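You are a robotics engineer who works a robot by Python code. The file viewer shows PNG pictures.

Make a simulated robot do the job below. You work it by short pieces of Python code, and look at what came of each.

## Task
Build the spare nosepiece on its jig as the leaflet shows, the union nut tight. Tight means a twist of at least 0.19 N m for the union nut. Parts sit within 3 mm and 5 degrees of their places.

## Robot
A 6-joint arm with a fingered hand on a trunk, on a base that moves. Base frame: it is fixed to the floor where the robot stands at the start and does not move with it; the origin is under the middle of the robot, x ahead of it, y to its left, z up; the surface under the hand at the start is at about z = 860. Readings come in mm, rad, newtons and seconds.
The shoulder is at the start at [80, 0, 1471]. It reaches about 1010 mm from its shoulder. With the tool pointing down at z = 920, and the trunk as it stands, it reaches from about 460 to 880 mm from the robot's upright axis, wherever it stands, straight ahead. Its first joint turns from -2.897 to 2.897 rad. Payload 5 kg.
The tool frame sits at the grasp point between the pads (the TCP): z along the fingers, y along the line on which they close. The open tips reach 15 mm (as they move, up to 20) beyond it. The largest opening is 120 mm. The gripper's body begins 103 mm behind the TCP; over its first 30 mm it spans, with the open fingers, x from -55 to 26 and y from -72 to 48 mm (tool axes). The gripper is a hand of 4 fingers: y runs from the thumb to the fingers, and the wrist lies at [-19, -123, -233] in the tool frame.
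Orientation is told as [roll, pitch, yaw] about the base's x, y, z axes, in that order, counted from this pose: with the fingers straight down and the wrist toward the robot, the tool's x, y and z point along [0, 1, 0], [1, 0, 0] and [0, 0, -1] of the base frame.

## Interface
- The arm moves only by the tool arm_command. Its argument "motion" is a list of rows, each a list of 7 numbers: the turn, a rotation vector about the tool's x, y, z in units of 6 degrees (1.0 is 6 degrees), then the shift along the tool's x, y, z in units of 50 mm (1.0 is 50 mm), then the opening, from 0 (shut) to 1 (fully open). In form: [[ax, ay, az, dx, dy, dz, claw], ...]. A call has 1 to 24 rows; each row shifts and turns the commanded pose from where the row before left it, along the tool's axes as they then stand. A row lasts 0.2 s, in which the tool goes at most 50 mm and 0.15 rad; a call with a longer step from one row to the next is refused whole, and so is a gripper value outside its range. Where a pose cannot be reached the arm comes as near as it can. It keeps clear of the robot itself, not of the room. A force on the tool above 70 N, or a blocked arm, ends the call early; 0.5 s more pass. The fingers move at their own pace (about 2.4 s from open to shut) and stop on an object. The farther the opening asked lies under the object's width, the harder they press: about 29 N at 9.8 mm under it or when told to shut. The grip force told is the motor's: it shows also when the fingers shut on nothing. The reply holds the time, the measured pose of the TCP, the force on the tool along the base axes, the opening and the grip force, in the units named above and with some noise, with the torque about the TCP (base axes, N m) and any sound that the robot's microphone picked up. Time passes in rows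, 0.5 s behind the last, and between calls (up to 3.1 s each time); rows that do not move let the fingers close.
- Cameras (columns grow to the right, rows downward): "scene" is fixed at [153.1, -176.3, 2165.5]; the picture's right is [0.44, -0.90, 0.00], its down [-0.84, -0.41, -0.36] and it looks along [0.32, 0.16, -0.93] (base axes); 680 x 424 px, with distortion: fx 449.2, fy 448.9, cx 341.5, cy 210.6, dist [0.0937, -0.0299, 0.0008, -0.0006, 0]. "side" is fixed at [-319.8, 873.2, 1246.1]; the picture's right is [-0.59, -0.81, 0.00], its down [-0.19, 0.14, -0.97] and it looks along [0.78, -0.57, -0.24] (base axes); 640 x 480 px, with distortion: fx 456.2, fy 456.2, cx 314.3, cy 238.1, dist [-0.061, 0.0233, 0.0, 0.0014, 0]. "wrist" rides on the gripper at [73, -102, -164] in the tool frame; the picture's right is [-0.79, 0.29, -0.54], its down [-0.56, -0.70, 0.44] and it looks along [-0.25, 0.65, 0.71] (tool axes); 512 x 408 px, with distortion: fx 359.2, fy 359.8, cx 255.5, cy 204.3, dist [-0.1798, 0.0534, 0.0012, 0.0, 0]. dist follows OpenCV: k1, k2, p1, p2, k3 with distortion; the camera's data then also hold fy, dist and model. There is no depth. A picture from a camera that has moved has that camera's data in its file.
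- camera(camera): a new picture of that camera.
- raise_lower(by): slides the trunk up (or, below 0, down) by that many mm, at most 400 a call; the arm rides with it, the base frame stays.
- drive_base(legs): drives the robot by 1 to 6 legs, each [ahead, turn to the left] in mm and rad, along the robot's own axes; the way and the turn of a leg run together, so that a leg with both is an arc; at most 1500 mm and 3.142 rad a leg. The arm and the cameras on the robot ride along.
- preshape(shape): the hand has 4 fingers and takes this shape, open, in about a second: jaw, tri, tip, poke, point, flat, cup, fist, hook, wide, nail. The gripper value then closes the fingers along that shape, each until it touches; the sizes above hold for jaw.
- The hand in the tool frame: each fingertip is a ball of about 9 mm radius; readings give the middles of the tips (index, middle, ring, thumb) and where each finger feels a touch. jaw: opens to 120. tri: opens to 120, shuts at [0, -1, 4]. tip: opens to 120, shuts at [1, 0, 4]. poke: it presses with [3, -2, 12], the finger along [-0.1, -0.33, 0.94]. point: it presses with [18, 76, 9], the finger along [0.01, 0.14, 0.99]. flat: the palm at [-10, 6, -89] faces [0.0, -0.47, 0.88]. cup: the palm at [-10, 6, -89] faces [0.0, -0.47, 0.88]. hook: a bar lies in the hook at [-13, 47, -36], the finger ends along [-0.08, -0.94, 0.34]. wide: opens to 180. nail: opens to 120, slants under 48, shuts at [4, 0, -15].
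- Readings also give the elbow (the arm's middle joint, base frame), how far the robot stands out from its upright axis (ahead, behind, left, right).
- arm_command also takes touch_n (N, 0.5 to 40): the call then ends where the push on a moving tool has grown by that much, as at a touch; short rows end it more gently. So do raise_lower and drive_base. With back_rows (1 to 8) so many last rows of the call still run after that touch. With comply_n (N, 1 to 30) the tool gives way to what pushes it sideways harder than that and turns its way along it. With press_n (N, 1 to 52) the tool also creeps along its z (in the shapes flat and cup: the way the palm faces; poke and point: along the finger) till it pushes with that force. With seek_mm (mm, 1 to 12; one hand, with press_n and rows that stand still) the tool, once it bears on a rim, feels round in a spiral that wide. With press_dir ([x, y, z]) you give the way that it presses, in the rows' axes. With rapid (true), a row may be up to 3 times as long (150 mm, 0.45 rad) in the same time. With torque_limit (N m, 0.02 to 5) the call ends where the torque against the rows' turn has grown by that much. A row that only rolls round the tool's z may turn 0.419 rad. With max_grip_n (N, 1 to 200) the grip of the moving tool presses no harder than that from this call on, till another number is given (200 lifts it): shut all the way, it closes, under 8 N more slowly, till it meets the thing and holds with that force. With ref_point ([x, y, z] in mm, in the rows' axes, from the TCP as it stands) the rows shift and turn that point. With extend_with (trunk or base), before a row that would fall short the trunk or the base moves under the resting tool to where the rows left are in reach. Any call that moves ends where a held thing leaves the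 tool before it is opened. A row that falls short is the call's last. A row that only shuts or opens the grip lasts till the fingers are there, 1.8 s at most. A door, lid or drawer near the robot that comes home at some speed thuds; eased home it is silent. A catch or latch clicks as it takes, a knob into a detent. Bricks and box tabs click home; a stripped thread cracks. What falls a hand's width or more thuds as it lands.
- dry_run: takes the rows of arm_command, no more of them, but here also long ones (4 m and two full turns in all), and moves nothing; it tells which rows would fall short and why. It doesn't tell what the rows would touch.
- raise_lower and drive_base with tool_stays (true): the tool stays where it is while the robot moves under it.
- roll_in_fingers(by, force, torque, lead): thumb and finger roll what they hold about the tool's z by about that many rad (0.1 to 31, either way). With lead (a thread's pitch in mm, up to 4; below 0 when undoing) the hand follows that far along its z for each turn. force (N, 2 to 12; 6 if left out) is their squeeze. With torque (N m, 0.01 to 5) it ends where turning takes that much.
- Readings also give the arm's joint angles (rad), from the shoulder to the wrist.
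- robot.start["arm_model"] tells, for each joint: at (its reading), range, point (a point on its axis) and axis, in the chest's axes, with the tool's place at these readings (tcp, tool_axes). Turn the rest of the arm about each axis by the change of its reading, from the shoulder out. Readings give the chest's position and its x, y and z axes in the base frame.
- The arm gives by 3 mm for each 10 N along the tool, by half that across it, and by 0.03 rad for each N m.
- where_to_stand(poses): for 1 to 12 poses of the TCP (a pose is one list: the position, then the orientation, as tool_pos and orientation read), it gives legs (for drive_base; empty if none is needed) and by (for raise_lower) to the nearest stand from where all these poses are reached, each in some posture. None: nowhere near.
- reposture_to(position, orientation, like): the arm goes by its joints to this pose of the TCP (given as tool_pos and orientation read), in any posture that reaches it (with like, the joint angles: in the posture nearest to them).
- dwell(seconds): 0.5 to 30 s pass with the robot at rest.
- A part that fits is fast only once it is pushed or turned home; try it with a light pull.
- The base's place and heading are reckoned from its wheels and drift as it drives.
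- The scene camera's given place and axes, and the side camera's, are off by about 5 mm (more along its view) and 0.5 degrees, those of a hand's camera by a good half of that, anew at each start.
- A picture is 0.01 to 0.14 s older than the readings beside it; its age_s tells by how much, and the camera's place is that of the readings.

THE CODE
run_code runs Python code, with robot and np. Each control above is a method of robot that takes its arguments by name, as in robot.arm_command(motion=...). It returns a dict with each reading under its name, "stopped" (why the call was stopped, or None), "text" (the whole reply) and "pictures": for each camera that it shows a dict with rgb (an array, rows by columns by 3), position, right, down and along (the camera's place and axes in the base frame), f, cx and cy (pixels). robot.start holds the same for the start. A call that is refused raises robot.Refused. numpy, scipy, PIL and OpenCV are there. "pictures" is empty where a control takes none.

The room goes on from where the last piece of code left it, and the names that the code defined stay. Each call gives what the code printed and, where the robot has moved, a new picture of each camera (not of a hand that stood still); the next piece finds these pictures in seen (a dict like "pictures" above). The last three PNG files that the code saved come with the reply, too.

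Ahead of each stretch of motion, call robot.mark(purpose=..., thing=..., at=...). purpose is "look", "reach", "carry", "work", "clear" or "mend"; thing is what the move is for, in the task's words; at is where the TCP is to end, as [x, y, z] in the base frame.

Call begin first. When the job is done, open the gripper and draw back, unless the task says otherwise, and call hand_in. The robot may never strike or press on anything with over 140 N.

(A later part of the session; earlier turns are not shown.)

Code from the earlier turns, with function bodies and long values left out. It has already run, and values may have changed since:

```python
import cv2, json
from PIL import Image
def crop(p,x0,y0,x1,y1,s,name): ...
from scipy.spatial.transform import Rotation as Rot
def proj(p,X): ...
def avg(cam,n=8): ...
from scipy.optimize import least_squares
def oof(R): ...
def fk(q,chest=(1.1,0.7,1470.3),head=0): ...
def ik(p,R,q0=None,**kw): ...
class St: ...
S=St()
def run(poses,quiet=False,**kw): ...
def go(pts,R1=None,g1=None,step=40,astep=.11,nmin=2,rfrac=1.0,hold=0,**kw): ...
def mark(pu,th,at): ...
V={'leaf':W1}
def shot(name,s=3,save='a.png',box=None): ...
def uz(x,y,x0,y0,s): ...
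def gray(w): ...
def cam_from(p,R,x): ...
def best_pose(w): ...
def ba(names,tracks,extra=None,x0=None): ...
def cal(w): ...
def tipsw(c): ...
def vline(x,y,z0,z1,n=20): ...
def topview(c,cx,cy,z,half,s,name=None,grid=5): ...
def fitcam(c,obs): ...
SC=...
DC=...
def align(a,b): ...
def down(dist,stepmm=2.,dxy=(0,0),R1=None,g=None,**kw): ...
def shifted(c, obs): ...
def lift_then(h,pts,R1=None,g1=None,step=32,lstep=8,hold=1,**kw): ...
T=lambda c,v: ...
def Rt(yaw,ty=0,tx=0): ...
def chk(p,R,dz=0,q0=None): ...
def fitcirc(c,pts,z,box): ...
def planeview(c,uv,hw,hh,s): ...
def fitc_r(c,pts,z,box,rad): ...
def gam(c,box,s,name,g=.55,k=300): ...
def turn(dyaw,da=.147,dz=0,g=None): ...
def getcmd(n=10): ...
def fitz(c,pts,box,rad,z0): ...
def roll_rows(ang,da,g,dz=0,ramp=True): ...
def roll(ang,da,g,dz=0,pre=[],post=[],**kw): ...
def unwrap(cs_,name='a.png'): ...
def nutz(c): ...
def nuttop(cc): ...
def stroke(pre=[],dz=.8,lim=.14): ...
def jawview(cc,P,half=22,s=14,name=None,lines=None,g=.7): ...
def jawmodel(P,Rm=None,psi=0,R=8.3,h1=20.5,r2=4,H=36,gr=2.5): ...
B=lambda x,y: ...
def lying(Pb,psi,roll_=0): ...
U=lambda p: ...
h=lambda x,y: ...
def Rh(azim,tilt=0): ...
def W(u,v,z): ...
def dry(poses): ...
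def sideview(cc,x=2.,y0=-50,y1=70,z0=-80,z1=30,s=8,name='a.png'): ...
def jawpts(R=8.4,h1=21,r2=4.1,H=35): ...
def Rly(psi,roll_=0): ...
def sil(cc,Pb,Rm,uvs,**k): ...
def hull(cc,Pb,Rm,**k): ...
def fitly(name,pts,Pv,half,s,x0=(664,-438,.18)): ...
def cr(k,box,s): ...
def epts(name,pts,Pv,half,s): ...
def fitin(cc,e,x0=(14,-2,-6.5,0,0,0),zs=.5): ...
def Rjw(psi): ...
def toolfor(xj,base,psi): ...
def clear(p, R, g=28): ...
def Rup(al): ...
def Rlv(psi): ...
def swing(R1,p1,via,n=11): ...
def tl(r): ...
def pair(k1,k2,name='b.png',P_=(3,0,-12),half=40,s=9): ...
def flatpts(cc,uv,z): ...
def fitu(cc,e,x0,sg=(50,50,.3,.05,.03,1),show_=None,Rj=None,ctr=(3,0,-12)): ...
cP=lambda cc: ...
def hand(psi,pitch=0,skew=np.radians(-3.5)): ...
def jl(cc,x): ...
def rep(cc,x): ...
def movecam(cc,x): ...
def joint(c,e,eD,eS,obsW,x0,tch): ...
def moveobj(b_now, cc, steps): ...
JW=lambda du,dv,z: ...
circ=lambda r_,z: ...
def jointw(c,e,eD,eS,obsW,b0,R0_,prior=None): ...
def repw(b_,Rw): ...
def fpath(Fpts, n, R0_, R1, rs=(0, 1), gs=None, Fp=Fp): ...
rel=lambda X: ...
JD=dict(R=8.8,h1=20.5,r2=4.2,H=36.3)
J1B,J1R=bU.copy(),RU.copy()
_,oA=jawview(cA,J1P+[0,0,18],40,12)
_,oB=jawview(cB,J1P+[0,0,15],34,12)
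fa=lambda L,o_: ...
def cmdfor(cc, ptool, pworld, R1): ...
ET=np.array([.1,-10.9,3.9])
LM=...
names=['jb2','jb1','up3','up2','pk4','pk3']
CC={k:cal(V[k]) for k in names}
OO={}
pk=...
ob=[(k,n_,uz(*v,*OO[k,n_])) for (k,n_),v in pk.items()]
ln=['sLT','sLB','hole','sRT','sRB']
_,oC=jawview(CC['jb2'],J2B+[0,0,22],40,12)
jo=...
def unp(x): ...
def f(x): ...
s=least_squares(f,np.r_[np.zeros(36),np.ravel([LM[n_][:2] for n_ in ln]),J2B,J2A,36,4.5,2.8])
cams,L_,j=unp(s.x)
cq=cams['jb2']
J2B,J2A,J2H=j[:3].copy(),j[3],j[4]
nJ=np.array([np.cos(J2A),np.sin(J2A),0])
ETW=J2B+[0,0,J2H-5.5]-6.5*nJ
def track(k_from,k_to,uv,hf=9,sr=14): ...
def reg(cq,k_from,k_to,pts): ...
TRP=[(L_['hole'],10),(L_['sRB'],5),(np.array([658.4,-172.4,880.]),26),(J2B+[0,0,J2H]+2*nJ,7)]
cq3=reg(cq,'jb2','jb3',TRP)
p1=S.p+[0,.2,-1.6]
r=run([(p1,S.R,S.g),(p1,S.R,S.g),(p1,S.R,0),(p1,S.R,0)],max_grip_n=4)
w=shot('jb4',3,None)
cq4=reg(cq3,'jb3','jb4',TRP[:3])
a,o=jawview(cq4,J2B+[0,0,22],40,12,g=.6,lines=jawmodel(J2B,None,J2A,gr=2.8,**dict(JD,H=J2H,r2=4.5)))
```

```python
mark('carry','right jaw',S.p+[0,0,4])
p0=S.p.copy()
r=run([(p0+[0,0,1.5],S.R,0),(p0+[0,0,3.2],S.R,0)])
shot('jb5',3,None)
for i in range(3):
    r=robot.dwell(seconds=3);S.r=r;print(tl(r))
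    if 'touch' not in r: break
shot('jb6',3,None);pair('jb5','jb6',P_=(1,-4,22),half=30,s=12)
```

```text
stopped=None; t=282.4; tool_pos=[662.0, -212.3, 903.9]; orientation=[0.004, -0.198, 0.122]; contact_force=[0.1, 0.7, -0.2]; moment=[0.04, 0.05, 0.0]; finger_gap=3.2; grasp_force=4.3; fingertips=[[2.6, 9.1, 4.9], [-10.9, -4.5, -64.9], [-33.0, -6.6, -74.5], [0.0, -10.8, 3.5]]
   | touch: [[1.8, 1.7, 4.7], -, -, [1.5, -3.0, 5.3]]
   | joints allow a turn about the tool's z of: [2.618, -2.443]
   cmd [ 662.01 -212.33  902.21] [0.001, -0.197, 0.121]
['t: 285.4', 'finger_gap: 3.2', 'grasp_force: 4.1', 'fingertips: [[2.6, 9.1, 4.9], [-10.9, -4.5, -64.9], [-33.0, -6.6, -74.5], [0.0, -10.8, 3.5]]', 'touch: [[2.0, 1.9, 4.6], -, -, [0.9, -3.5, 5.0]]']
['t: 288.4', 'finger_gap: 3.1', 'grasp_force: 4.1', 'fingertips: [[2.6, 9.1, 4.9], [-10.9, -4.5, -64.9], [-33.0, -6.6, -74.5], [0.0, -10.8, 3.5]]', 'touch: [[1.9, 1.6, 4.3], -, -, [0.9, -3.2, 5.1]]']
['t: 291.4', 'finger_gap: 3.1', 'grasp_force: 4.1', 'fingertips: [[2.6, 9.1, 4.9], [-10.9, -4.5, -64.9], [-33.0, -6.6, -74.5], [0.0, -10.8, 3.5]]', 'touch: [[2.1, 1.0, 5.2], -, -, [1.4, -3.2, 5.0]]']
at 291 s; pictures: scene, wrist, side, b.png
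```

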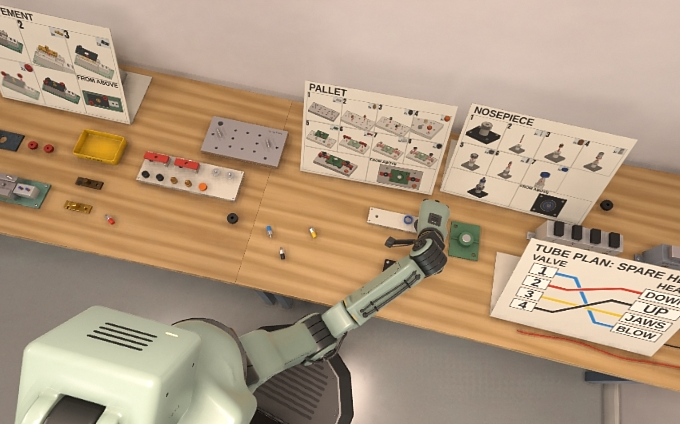

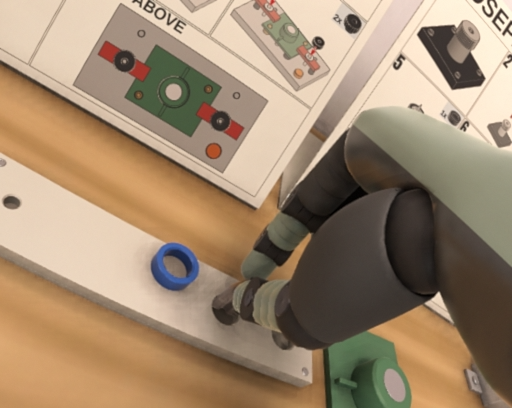

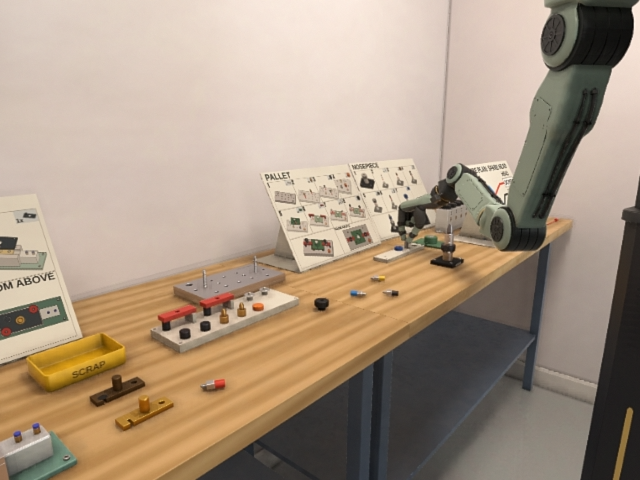

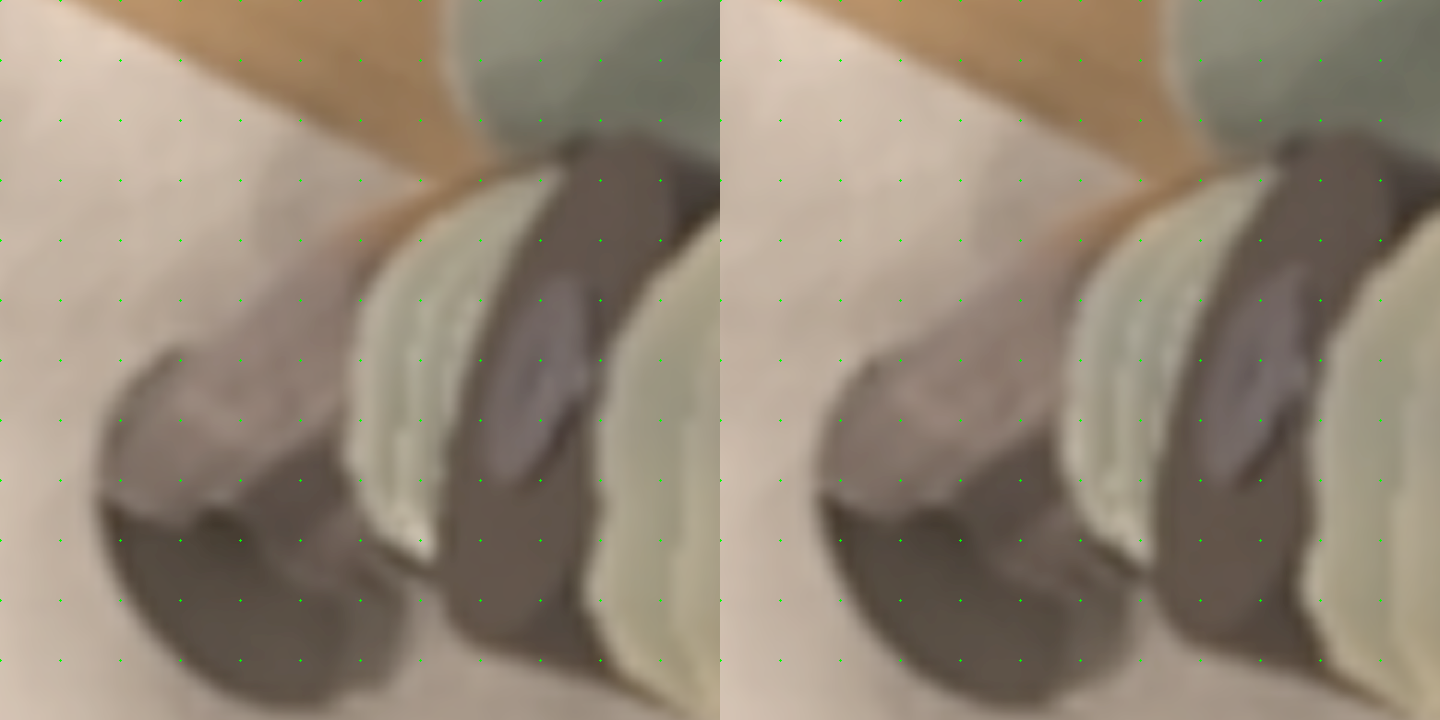

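```python
w=shot('jb7',3,'a.png')
SC['rgb']=avg('scene',8)['rgb'];DC['rgb']=avg('side',8)['rgb']
crop(SC,0,0,680,424,2,'b.png');crop(DC,0,0,640,480,2,'c.png')
```

```text
at 291 s; pictures: a.png, b.png, c.png
```

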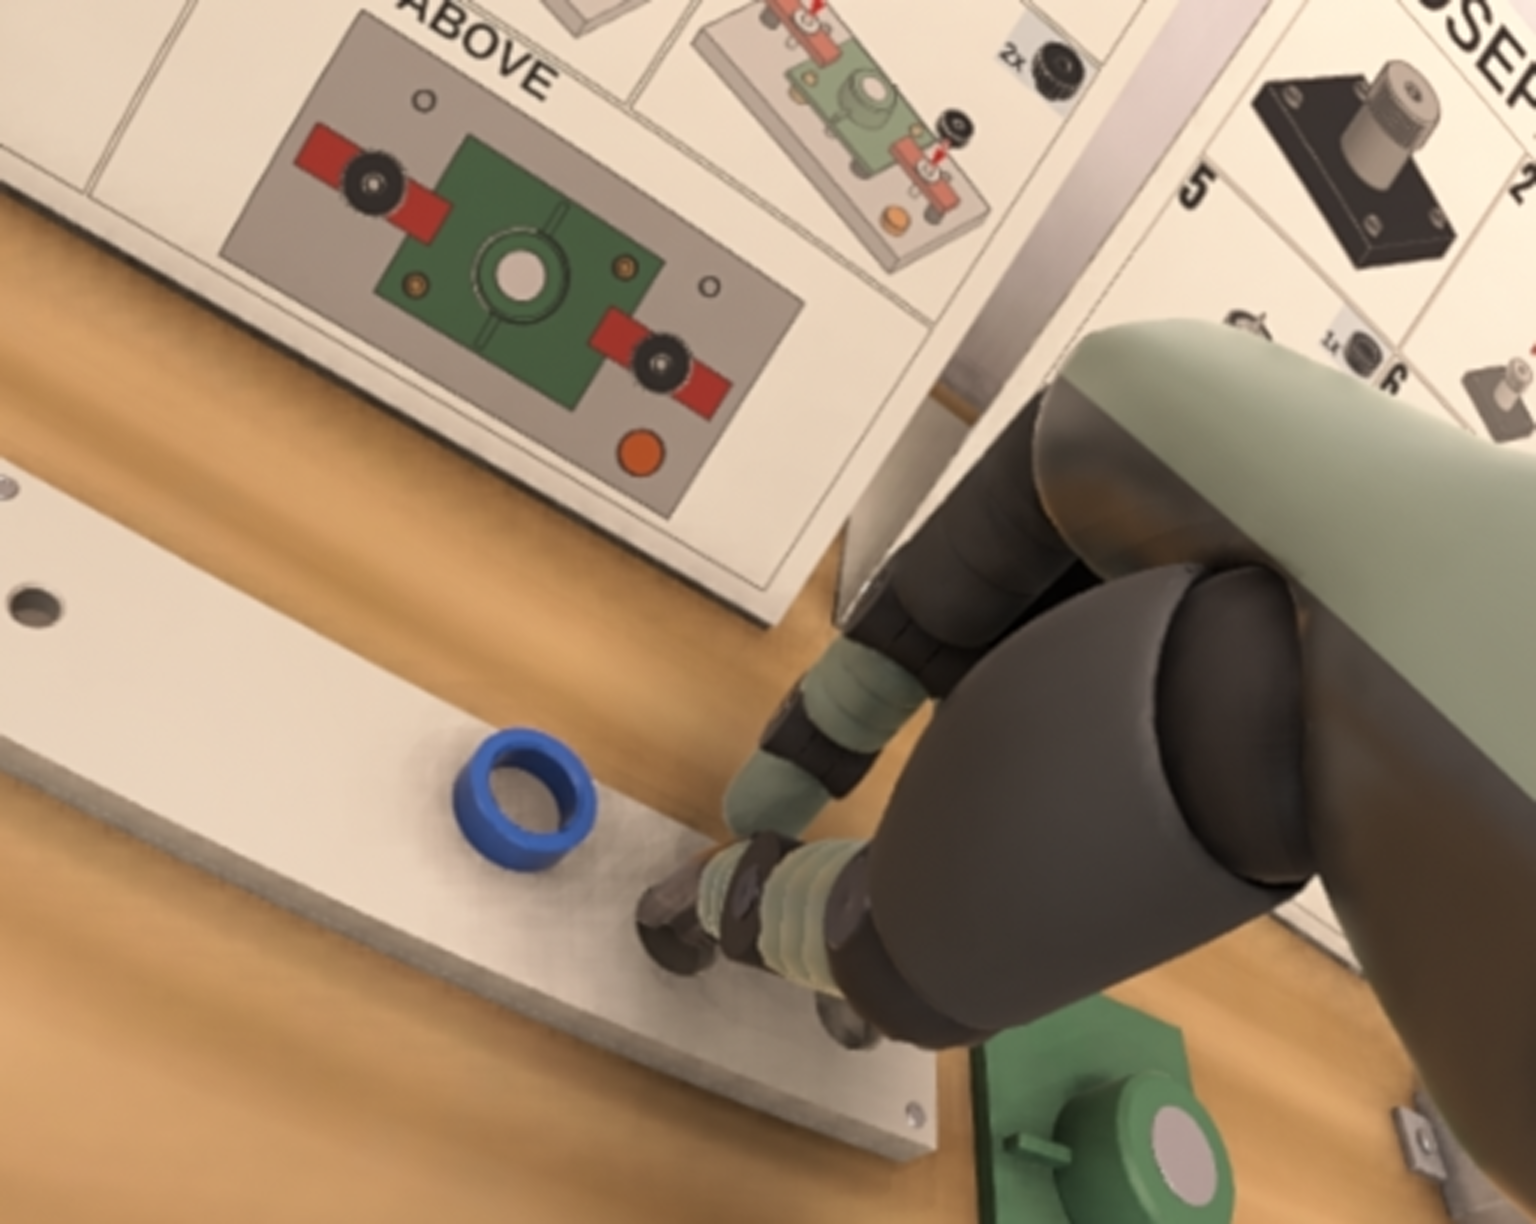

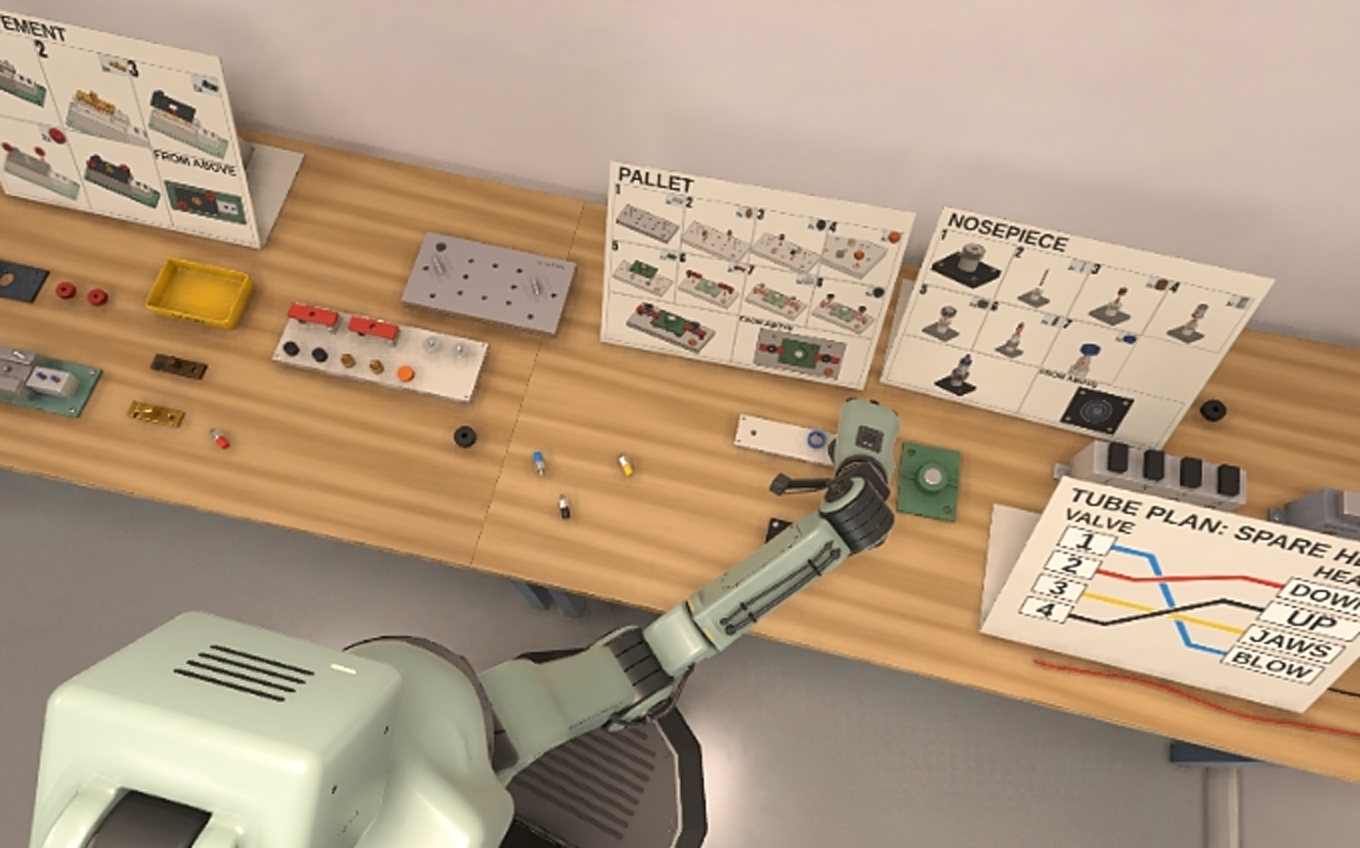

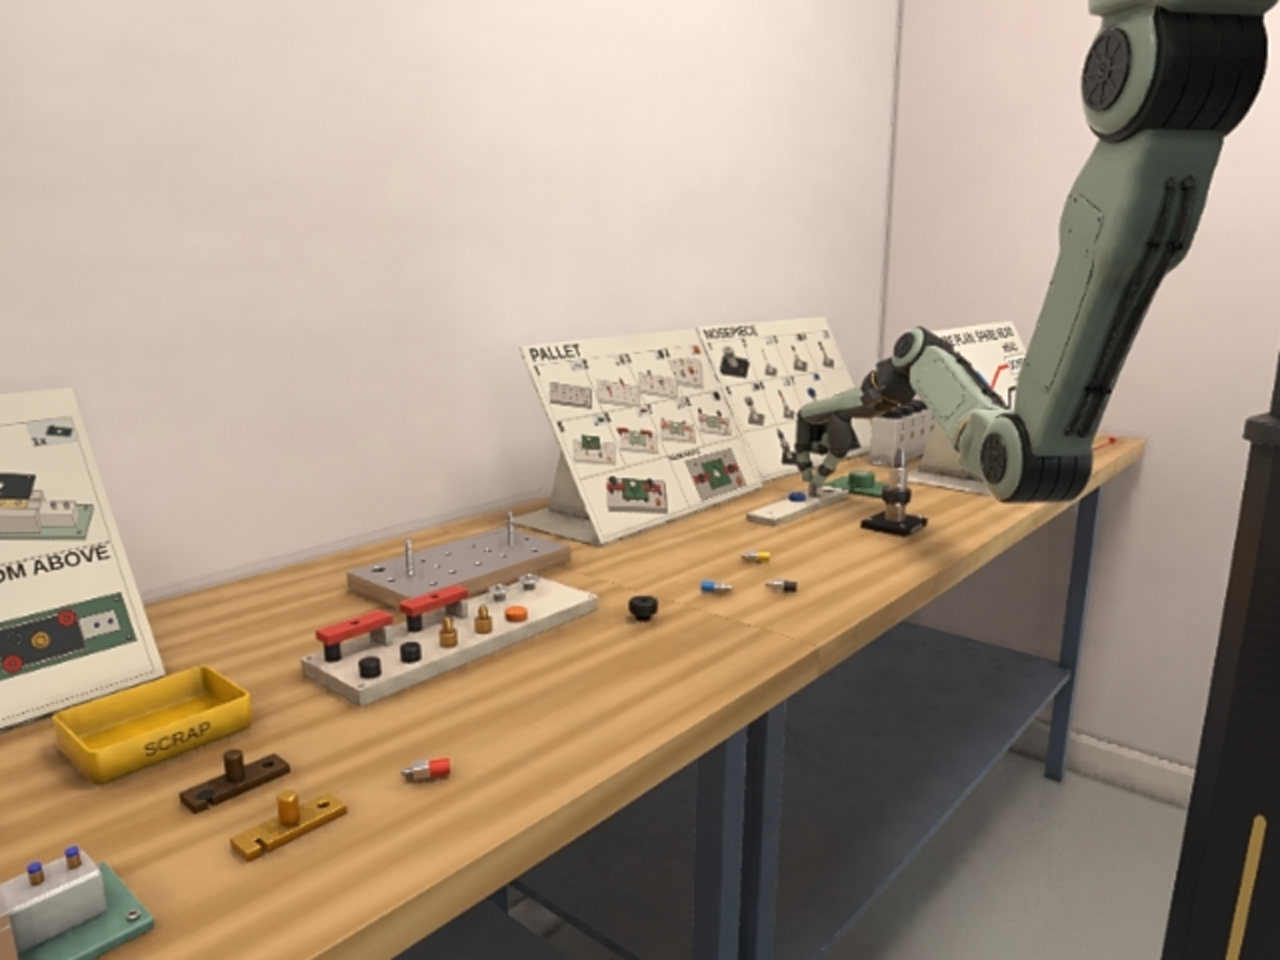

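```python
bT=cq4['tR'].T@(J2B-cq4['tp']);RT=cq4['tR'].T@Rjw(J2A);print(bT,RT.round(3))
c7=cal(V['jb7'])
im,o=jawview(c7,T(c7,bT*.7),30,14,lines=[hull(c7,T(c7,bT),c7['tR']@RT,**JD)]);Image.fromarray(im).save('a.png')
AXc=JW(-.4,-.6,0);az=np.radians(-84);nO=np.array([np.cos(az),np.sin(az),0]);tO=np.cross([0,0,1],nO)
Rjt=Rjw(az)@Rot.from_rotvec([0,np.radians(3),0]).as_matrix()
R1=Rjt@RT.T;print(oof(R1),Rjt[:,2])
bH=AXc+nO*20+[0,0,970];pH=bH-R1@bT;print(pH)
p0=S.p.copy();up=[(p0+[0,0,z],S.R,0) for z in(2,6,13)]
Fj=bT;b0=p0+S.R@bT+[0,0,13]
ps=up+fpath([b0,b0+[0,0,50],b0+[-40,-10,125],bH+[25,-25,45],bH+[0,-3,14],bH],20,S.R,R1,rs=(.08,.95),Fp=bT)
ps+=[ps[-1]]
q=np.array(S.r['joint angles']);ch=tuple(S.r['chest position']);print(q,ch)
def segd(a,b,p):
    t=np.clip((p-a)@(b-a)/((b-a)@(b-a)+1e-9),0,1);return np.linalg.norm(a+t*(b-a)-p)
pl=S.p
for p_,R_,g_ in ps:
    q,e=ik(p_,R_,q,chest=ch);pts=fk(q,ch)[2]
    print((p_+R_@bT).round(),np.linalg.norm(p_-pl).round(),np.round(q,2),round(e,3),'elbow',pts[3].round(),'wrist',pts[5].round(),'clr',round(segd(pts[3],pts[5],JW(0,0,982))));pl=p_
dry(ps)
```

```text
[  0.25 -10.37  33.65] [[ 0.11  0.99  0.  ]
 [ 0.97 -0.11  0.2 ]
 [ 0.2  -0.02 -0.98]]
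[-0.   -0.15 -1.57] [ 0.01 -0.05  1.  ]
[ 494.45 -231.39 1004.82]
[ 0.54  0.3   0.    1.61  0.51 -1.23 -0.66] (-0.2, -0.7, 1408.2)
[ 658. -212.  869.] 2.0 [ 0.54  0.3   0.    1.62  0.51 -1.23 -0.66] 0.0 elbow [ 214.  -81. 1030.] wrist [ 499. -252. 1109.] clr 122
[ 658. -212.  873.] 4.0 [ 0.54  0.3   0.    1.63  0.51 -1.24 -0.65] 0.0 elbow [ 214.  -81. 1031.] wrist [ 499. -252. 1113.] clr 125
[ 658. -212.  880.] 7.0 [ 0.54  0.3   0.    1.64  0.5  -1.26 -0.64] 0.0 elbow [ 216.  -82. 1031.] wrist [ 499. -252. 1120.] clr 131
[ 658. -212.  883.] 3.0 [ 0.54  0.31  0.    1.65  0.5  -1.27 -0.64] 0.0 elbow [ 216.  -83. 1032.] wrist [ 499. -252. 1122.] clr 132
[ 658. -212.  890.] 7.0 [ 0.54  0.31  0.    1.67  0.49 -1.28 -0.61] 0.0 elbow [ 217.  -82. 1032.] wrist [ 499. -249. 1129.] clr 138
[ 658. -212.  901.] 11.0 [ 0.52  0.3   0.    1.71  0.43 -1.28 -0.53] 0.0 elbow [ 216.  -79. 1031.] wrist [ 497. -240. 1141.] clr 146
[ 657. -213.  917.] 16.0 [ 0.49  0.29  0.    1.77  0.34 -1.29 -0.39] 0.0 elbow [ 215.  -74. 1029.] wrist [ 495. -224. 1157.] clr 159
[ 653. -214.  933.] 17.0 [ 0.47  0.28  0.    1.84  0.23 -1.32 -0.26] 0.0 elbow [ 215.  -69. 1028.] wrist [ 491. -208. 1174.] clr 174
[ 647. -215.  950.] 17.0 [ 0.44  0.28  0.    1.9   0.13 -1.36 -0.14] 0.0 elbow [ 215.  -65. 1028.] wrist [ 487. -193. 1191.] clr 189
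[ 640. -217.  965.] 17.0 [ 0.41  0.28  0.    1.95  0.03 -1.41 -0.02] 0.0 elbow [ 217.  -61. 1028.] wrist [ 483. -179. 1207.] clr 203
[ 631. -219.  980.] 17.0 [ 0.39  0.28  0.    2.   -0.06 -1.46  0.08] 0.0 elbow [ 219.  -58. 1028.] wrist [ 480. -165. 1222.] clr 216
[ 619. -223.  992.] 18.0 [ 0.37  0.28  0.    2.05 -0.16 -1.52  0.17] 0.0 elbow [ 220.  -55. 1028.] wrist [ 475. -153. 1234.] clr 227
[ 604. -227. 1001.] 18.0 [ 0.35  0.28  0.    2.09 -0.25 -1.58  0.25] 0.0 elbow [ 221.  -52. 1028.] wrist [ 470. -143. 1244.] clr 236
[ 589. -231. 1007.] 18.0 [ 0.33  0.27  0.    2.12 -0.33 -1.63  0.32] 0.0 elbow [ 219.  -49. 1027.] wrist [ 464. -134. 1250.] clr 243
[ 572. -236. 1010.] 18.0 [ 0.32  0.27  0.    2.15 -0.41 -1.68  0.39] 0.0 elbow [ 218.  -46. 1026.] wrist [ 460. -126. 1254.] clr 249
[ 555. -240. 1011.] 18.0 [ 0.31  0.26  0.    2.16 -0.49 -1.73  0.46] 0.0 elbow [ 215.  -44. 1025.] wrist [ 456. -120. 1256.] clr 253
[ 538. -244. 1011.] 18.0 [ 0.29  0.25  0.    2.18 -0.57 -1.78  0.52] 0.0 elbow [ 213.  -41. 1024.] wrist [ 453. -114. 1256.] clr 257
[ 521. -245. 1008.] 18.0 [ 0.28  0.24  0.    2.19 -0.65 -1.82  0.59] 0.0 elbow [ 209.  -38. 1022.] wrist [ 451. -107. 1254.] clr 259
[ 507. -240. 1000.] 17.0 [ 0.25  0.22  0.    2.18 -0.73 -1.87  0.67] 0.0 elbow [ 204.  -33. 1020.] wrist [ 453.  -97. 1246.] clr 260
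[ 499. -233.  989.] 16.0 [ 0.22  0.22  0.    2.15 -0.8  -1.91  0.77] 0.0 elbow [ 202.  -28. 1019.] wrist [ 461.  -85. 1235.] clr 258
[ 495. -228.  979.] 11.0 [ 0.2   0.22  0.    2.12 -0.84 -1.94  0.85] 0.0 elbow [ 203.  -25. 1019.] wrist [ 470.  -78. 1226.] clr 254
[ 495. -227.  973.] 7.0 [ 0.19  0.22  0.    2.09 -0.86 -1.96  0.9 ] 0.0 elbow [ 204.  -24. 1019.] wrist [ 476.  -75. 1219.] clr 250
[ 495. -226.  970.] 3.0 [ 0.19  0.21  0.    2.09 -0.86 -1.95  0.91] 0.0 elbow [ 202.  -24. 1019.] wrist [ 476.  -75. 1217.] clr 249
[ 495. -226.  970.] 0.0 [ 0.19  0.21  0.    2.09 -0.86 -1.95  0.91] 0.0 elbow [ 202.  -24. 1019.] wrist [ 476.  -75. 1217.] clr 249
every row is in reach
fingertips at the last pose, as now bent (base frame): [[498.0, -241.0, 1003.0], [485.0, -217.0, 1070.0], [463.0, -213.0, 1079.0], [495.0, -221.0, 1002.0]]
at 291 s; pictures: scene, wrist, side, a.png
```

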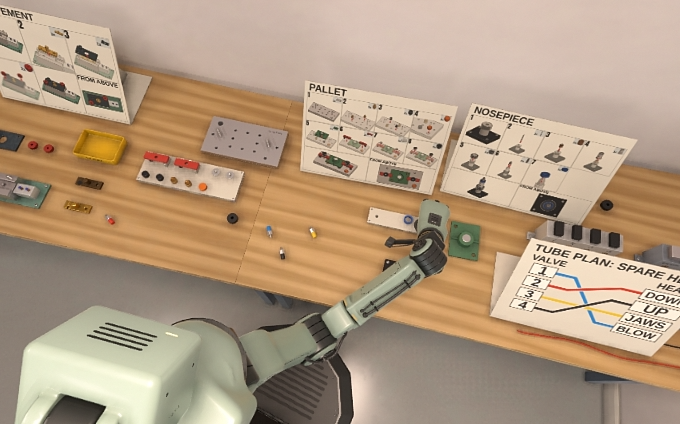

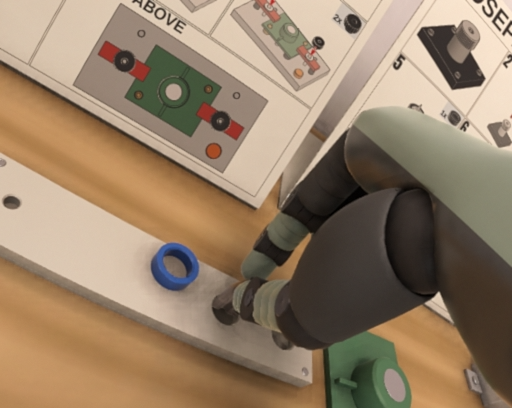

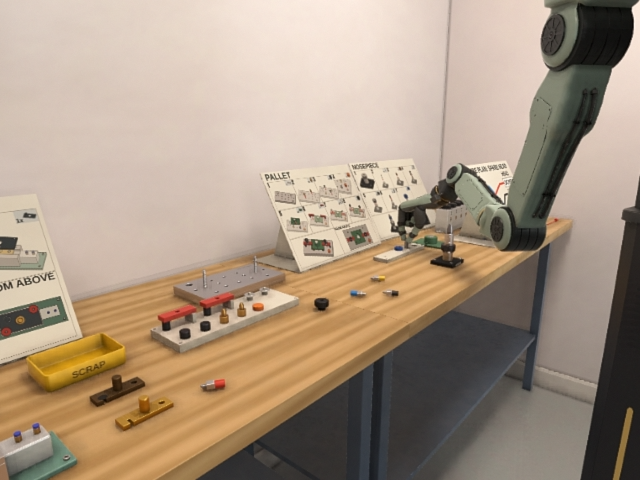

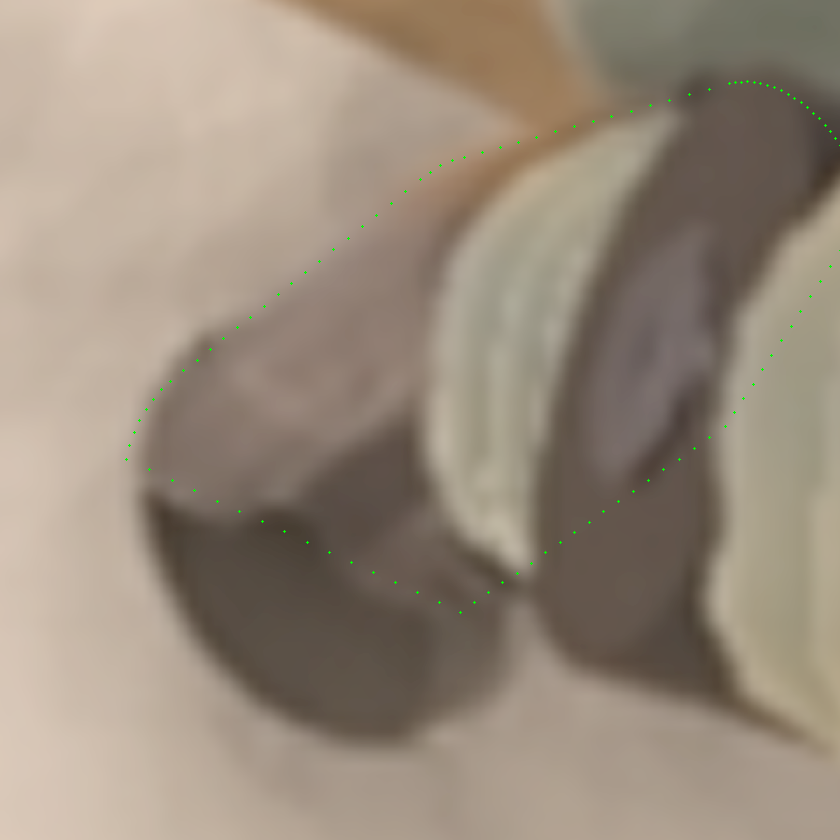

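```python
b0=S.p+S.R@bT
ps=fpath([b0,b0+[0,0,62],b0+[-40,-10,135],bH+[25,-22,42],bH+[0,-3,14],bH],23,S.R,R1,rs=(.15,.95),Fp=bT);ps+=[ps[-1]]
print([ (p_+R_@bT).round().tolist() for p_,R_,g_ in ps[:6]])
mark('carry','second jaw',pH)
r=run(ps,max_grip_n=4)
w=shot('jc1',3,'a.png');c=nutz(cal(w))
im,o=jawview(c,T(c,bT*.9),40,11,lines=[hull(c,T(c,bT),c['tR']@RT,**JD),hull(c,J1B,J1R,**JD),circ(13.15,952.5)]);Image.fromarray(im).save('b.png');print(o)
repw(T(c,bT),c['tR']@RT)
```

```text
[[658.0, -212.0, 869.0], [658.0, -212.0, 875.0], [658.0, -212.0, 883.0], [658.0, -212.0, 895.0], [657.0, -213.0, 911.0], [655.0, -213.0, 926.0]]
stopped=None; t=296.3; tool_pos=[494.8, -230.5, 1007.7]; orientation=[0.002, -0.154, -1.57]; contact_force=[0.0, 0.0, -0.6]; moment=[-0.01, 0.03, -0.02]; finger_gap=2.9; grasp_force=3.8; fingertips=[[2.6, 9.1, 4.9], [-10.9, -4.5, -64.9], [-33.0, -6.6, -74.5], [0.0, -10.8, 3.5]]
   | touch: [[1.7, 2.1, 5.4], -, -, [1.3, -2.9, 4.9]]
   | joints allow a turn about the tool's z of: [0.0, -2.094]
   cmd [ 494.45 -231.39 1004.82] [-0.002, -0.15, -1.574]
shift [-0.49  0.1   0.04] [0. 0.]
(186, 267, 11)
base du,dv,z -1.2 -21.3 972.1 axis u,v [-0.5 -2.6] tilt 2.6 az -83.8
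at 296 s; pictures: scene, wrist, side, a.png, b.png
```

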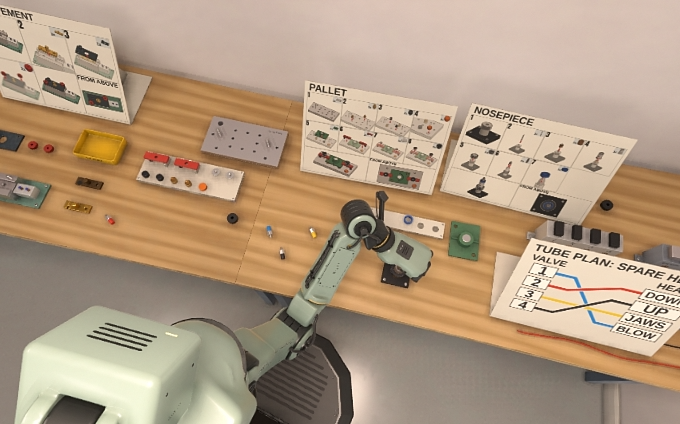

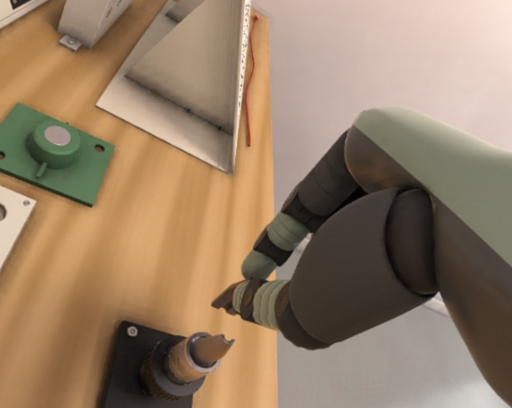

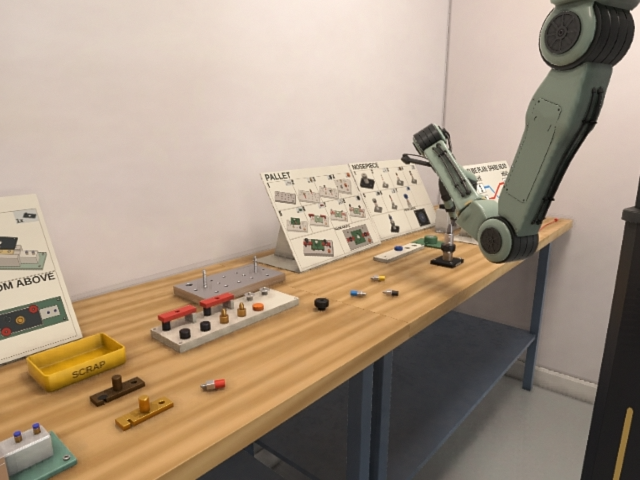

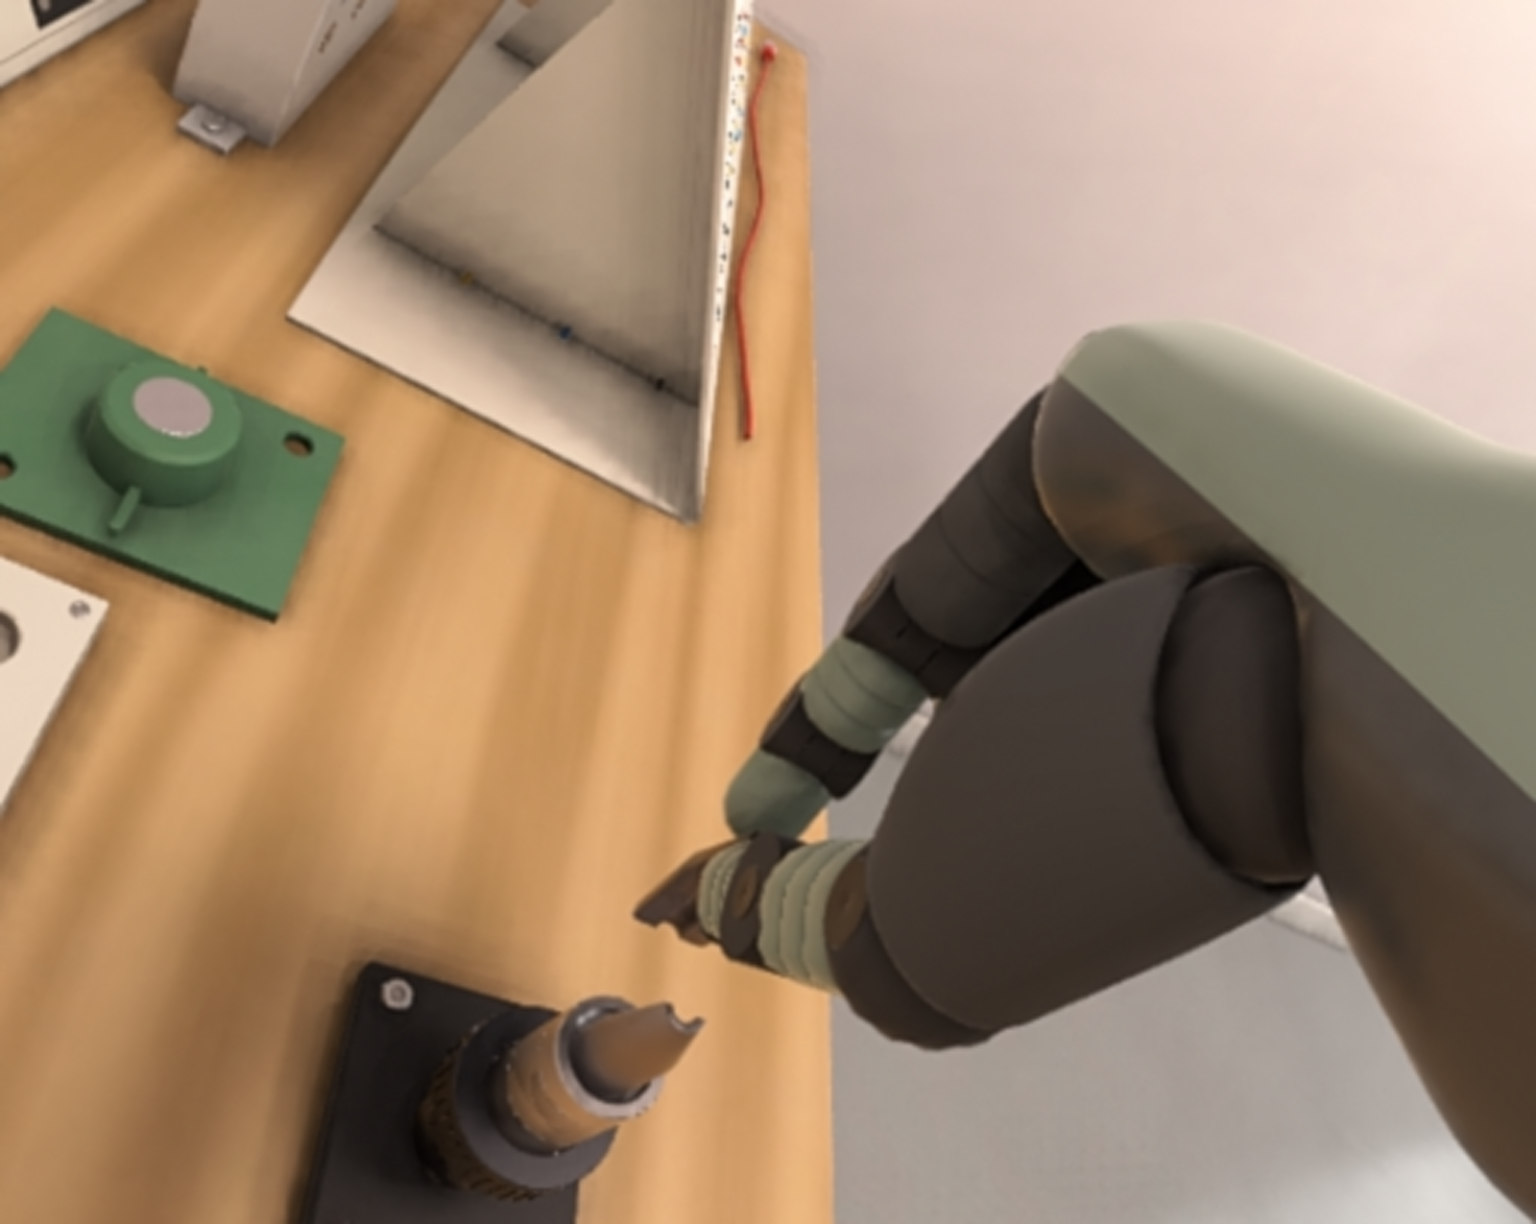

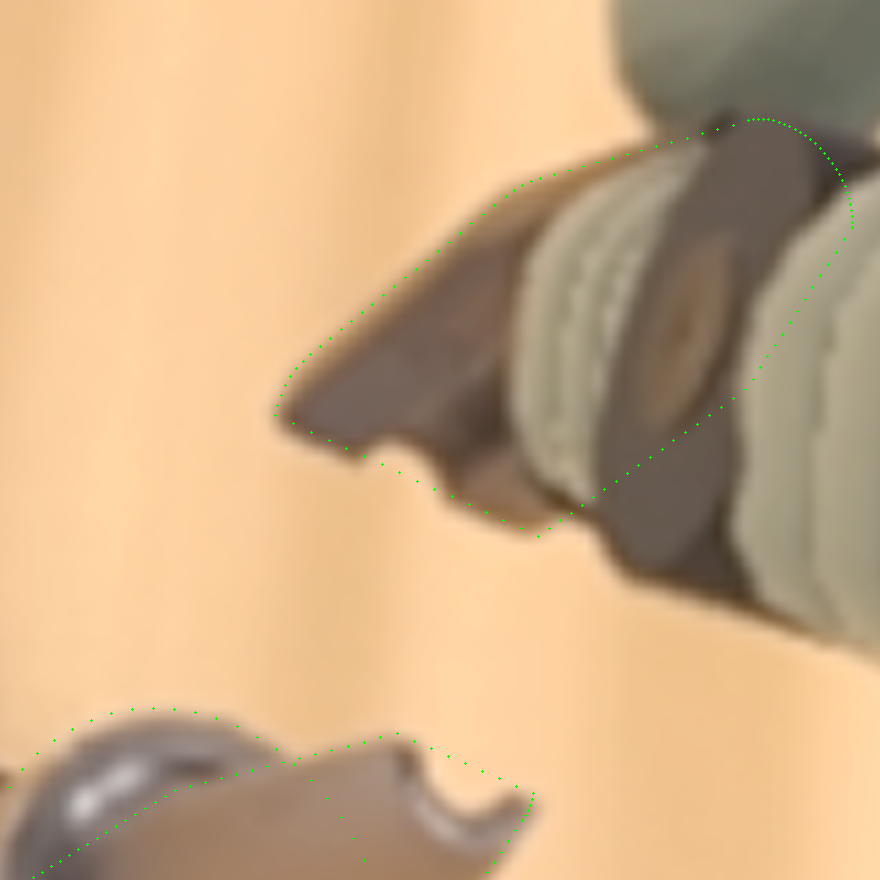

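```python
w=avg('wrist',16);w['r']=S.r;w['cmd']=(S.p.copy(),S.R.copy());V['jc1']=w;c=nutz(cal(w))
im,o=jawview(c,JW(0,0,960),34,15,g=.8);Image.fromarray(im).save('a.png');print(o)
im,o=jawview(c,JW(0,0,960),34,15,g=.8,lines=[hull(c,J1B,J1R,**JD),circ(13.15,952.5),circ(9.5,952.5)]);Image.fromarray(im).save('b.png')
im,o2=jawview(c,T(c,bT*.9),20,24,g=.9);Image.fromarray(im).save('c.png');print(o2)
print(c['position']-JW(0,0,960))
```

```text
shift [-0.4   0.08  0.03] [0. 0.]
(174, 314, 15)
(206, 287, 24)
[ 78.54  98.85 192.37]
at 296 s; pictures: a.png, b.png, c.png
```

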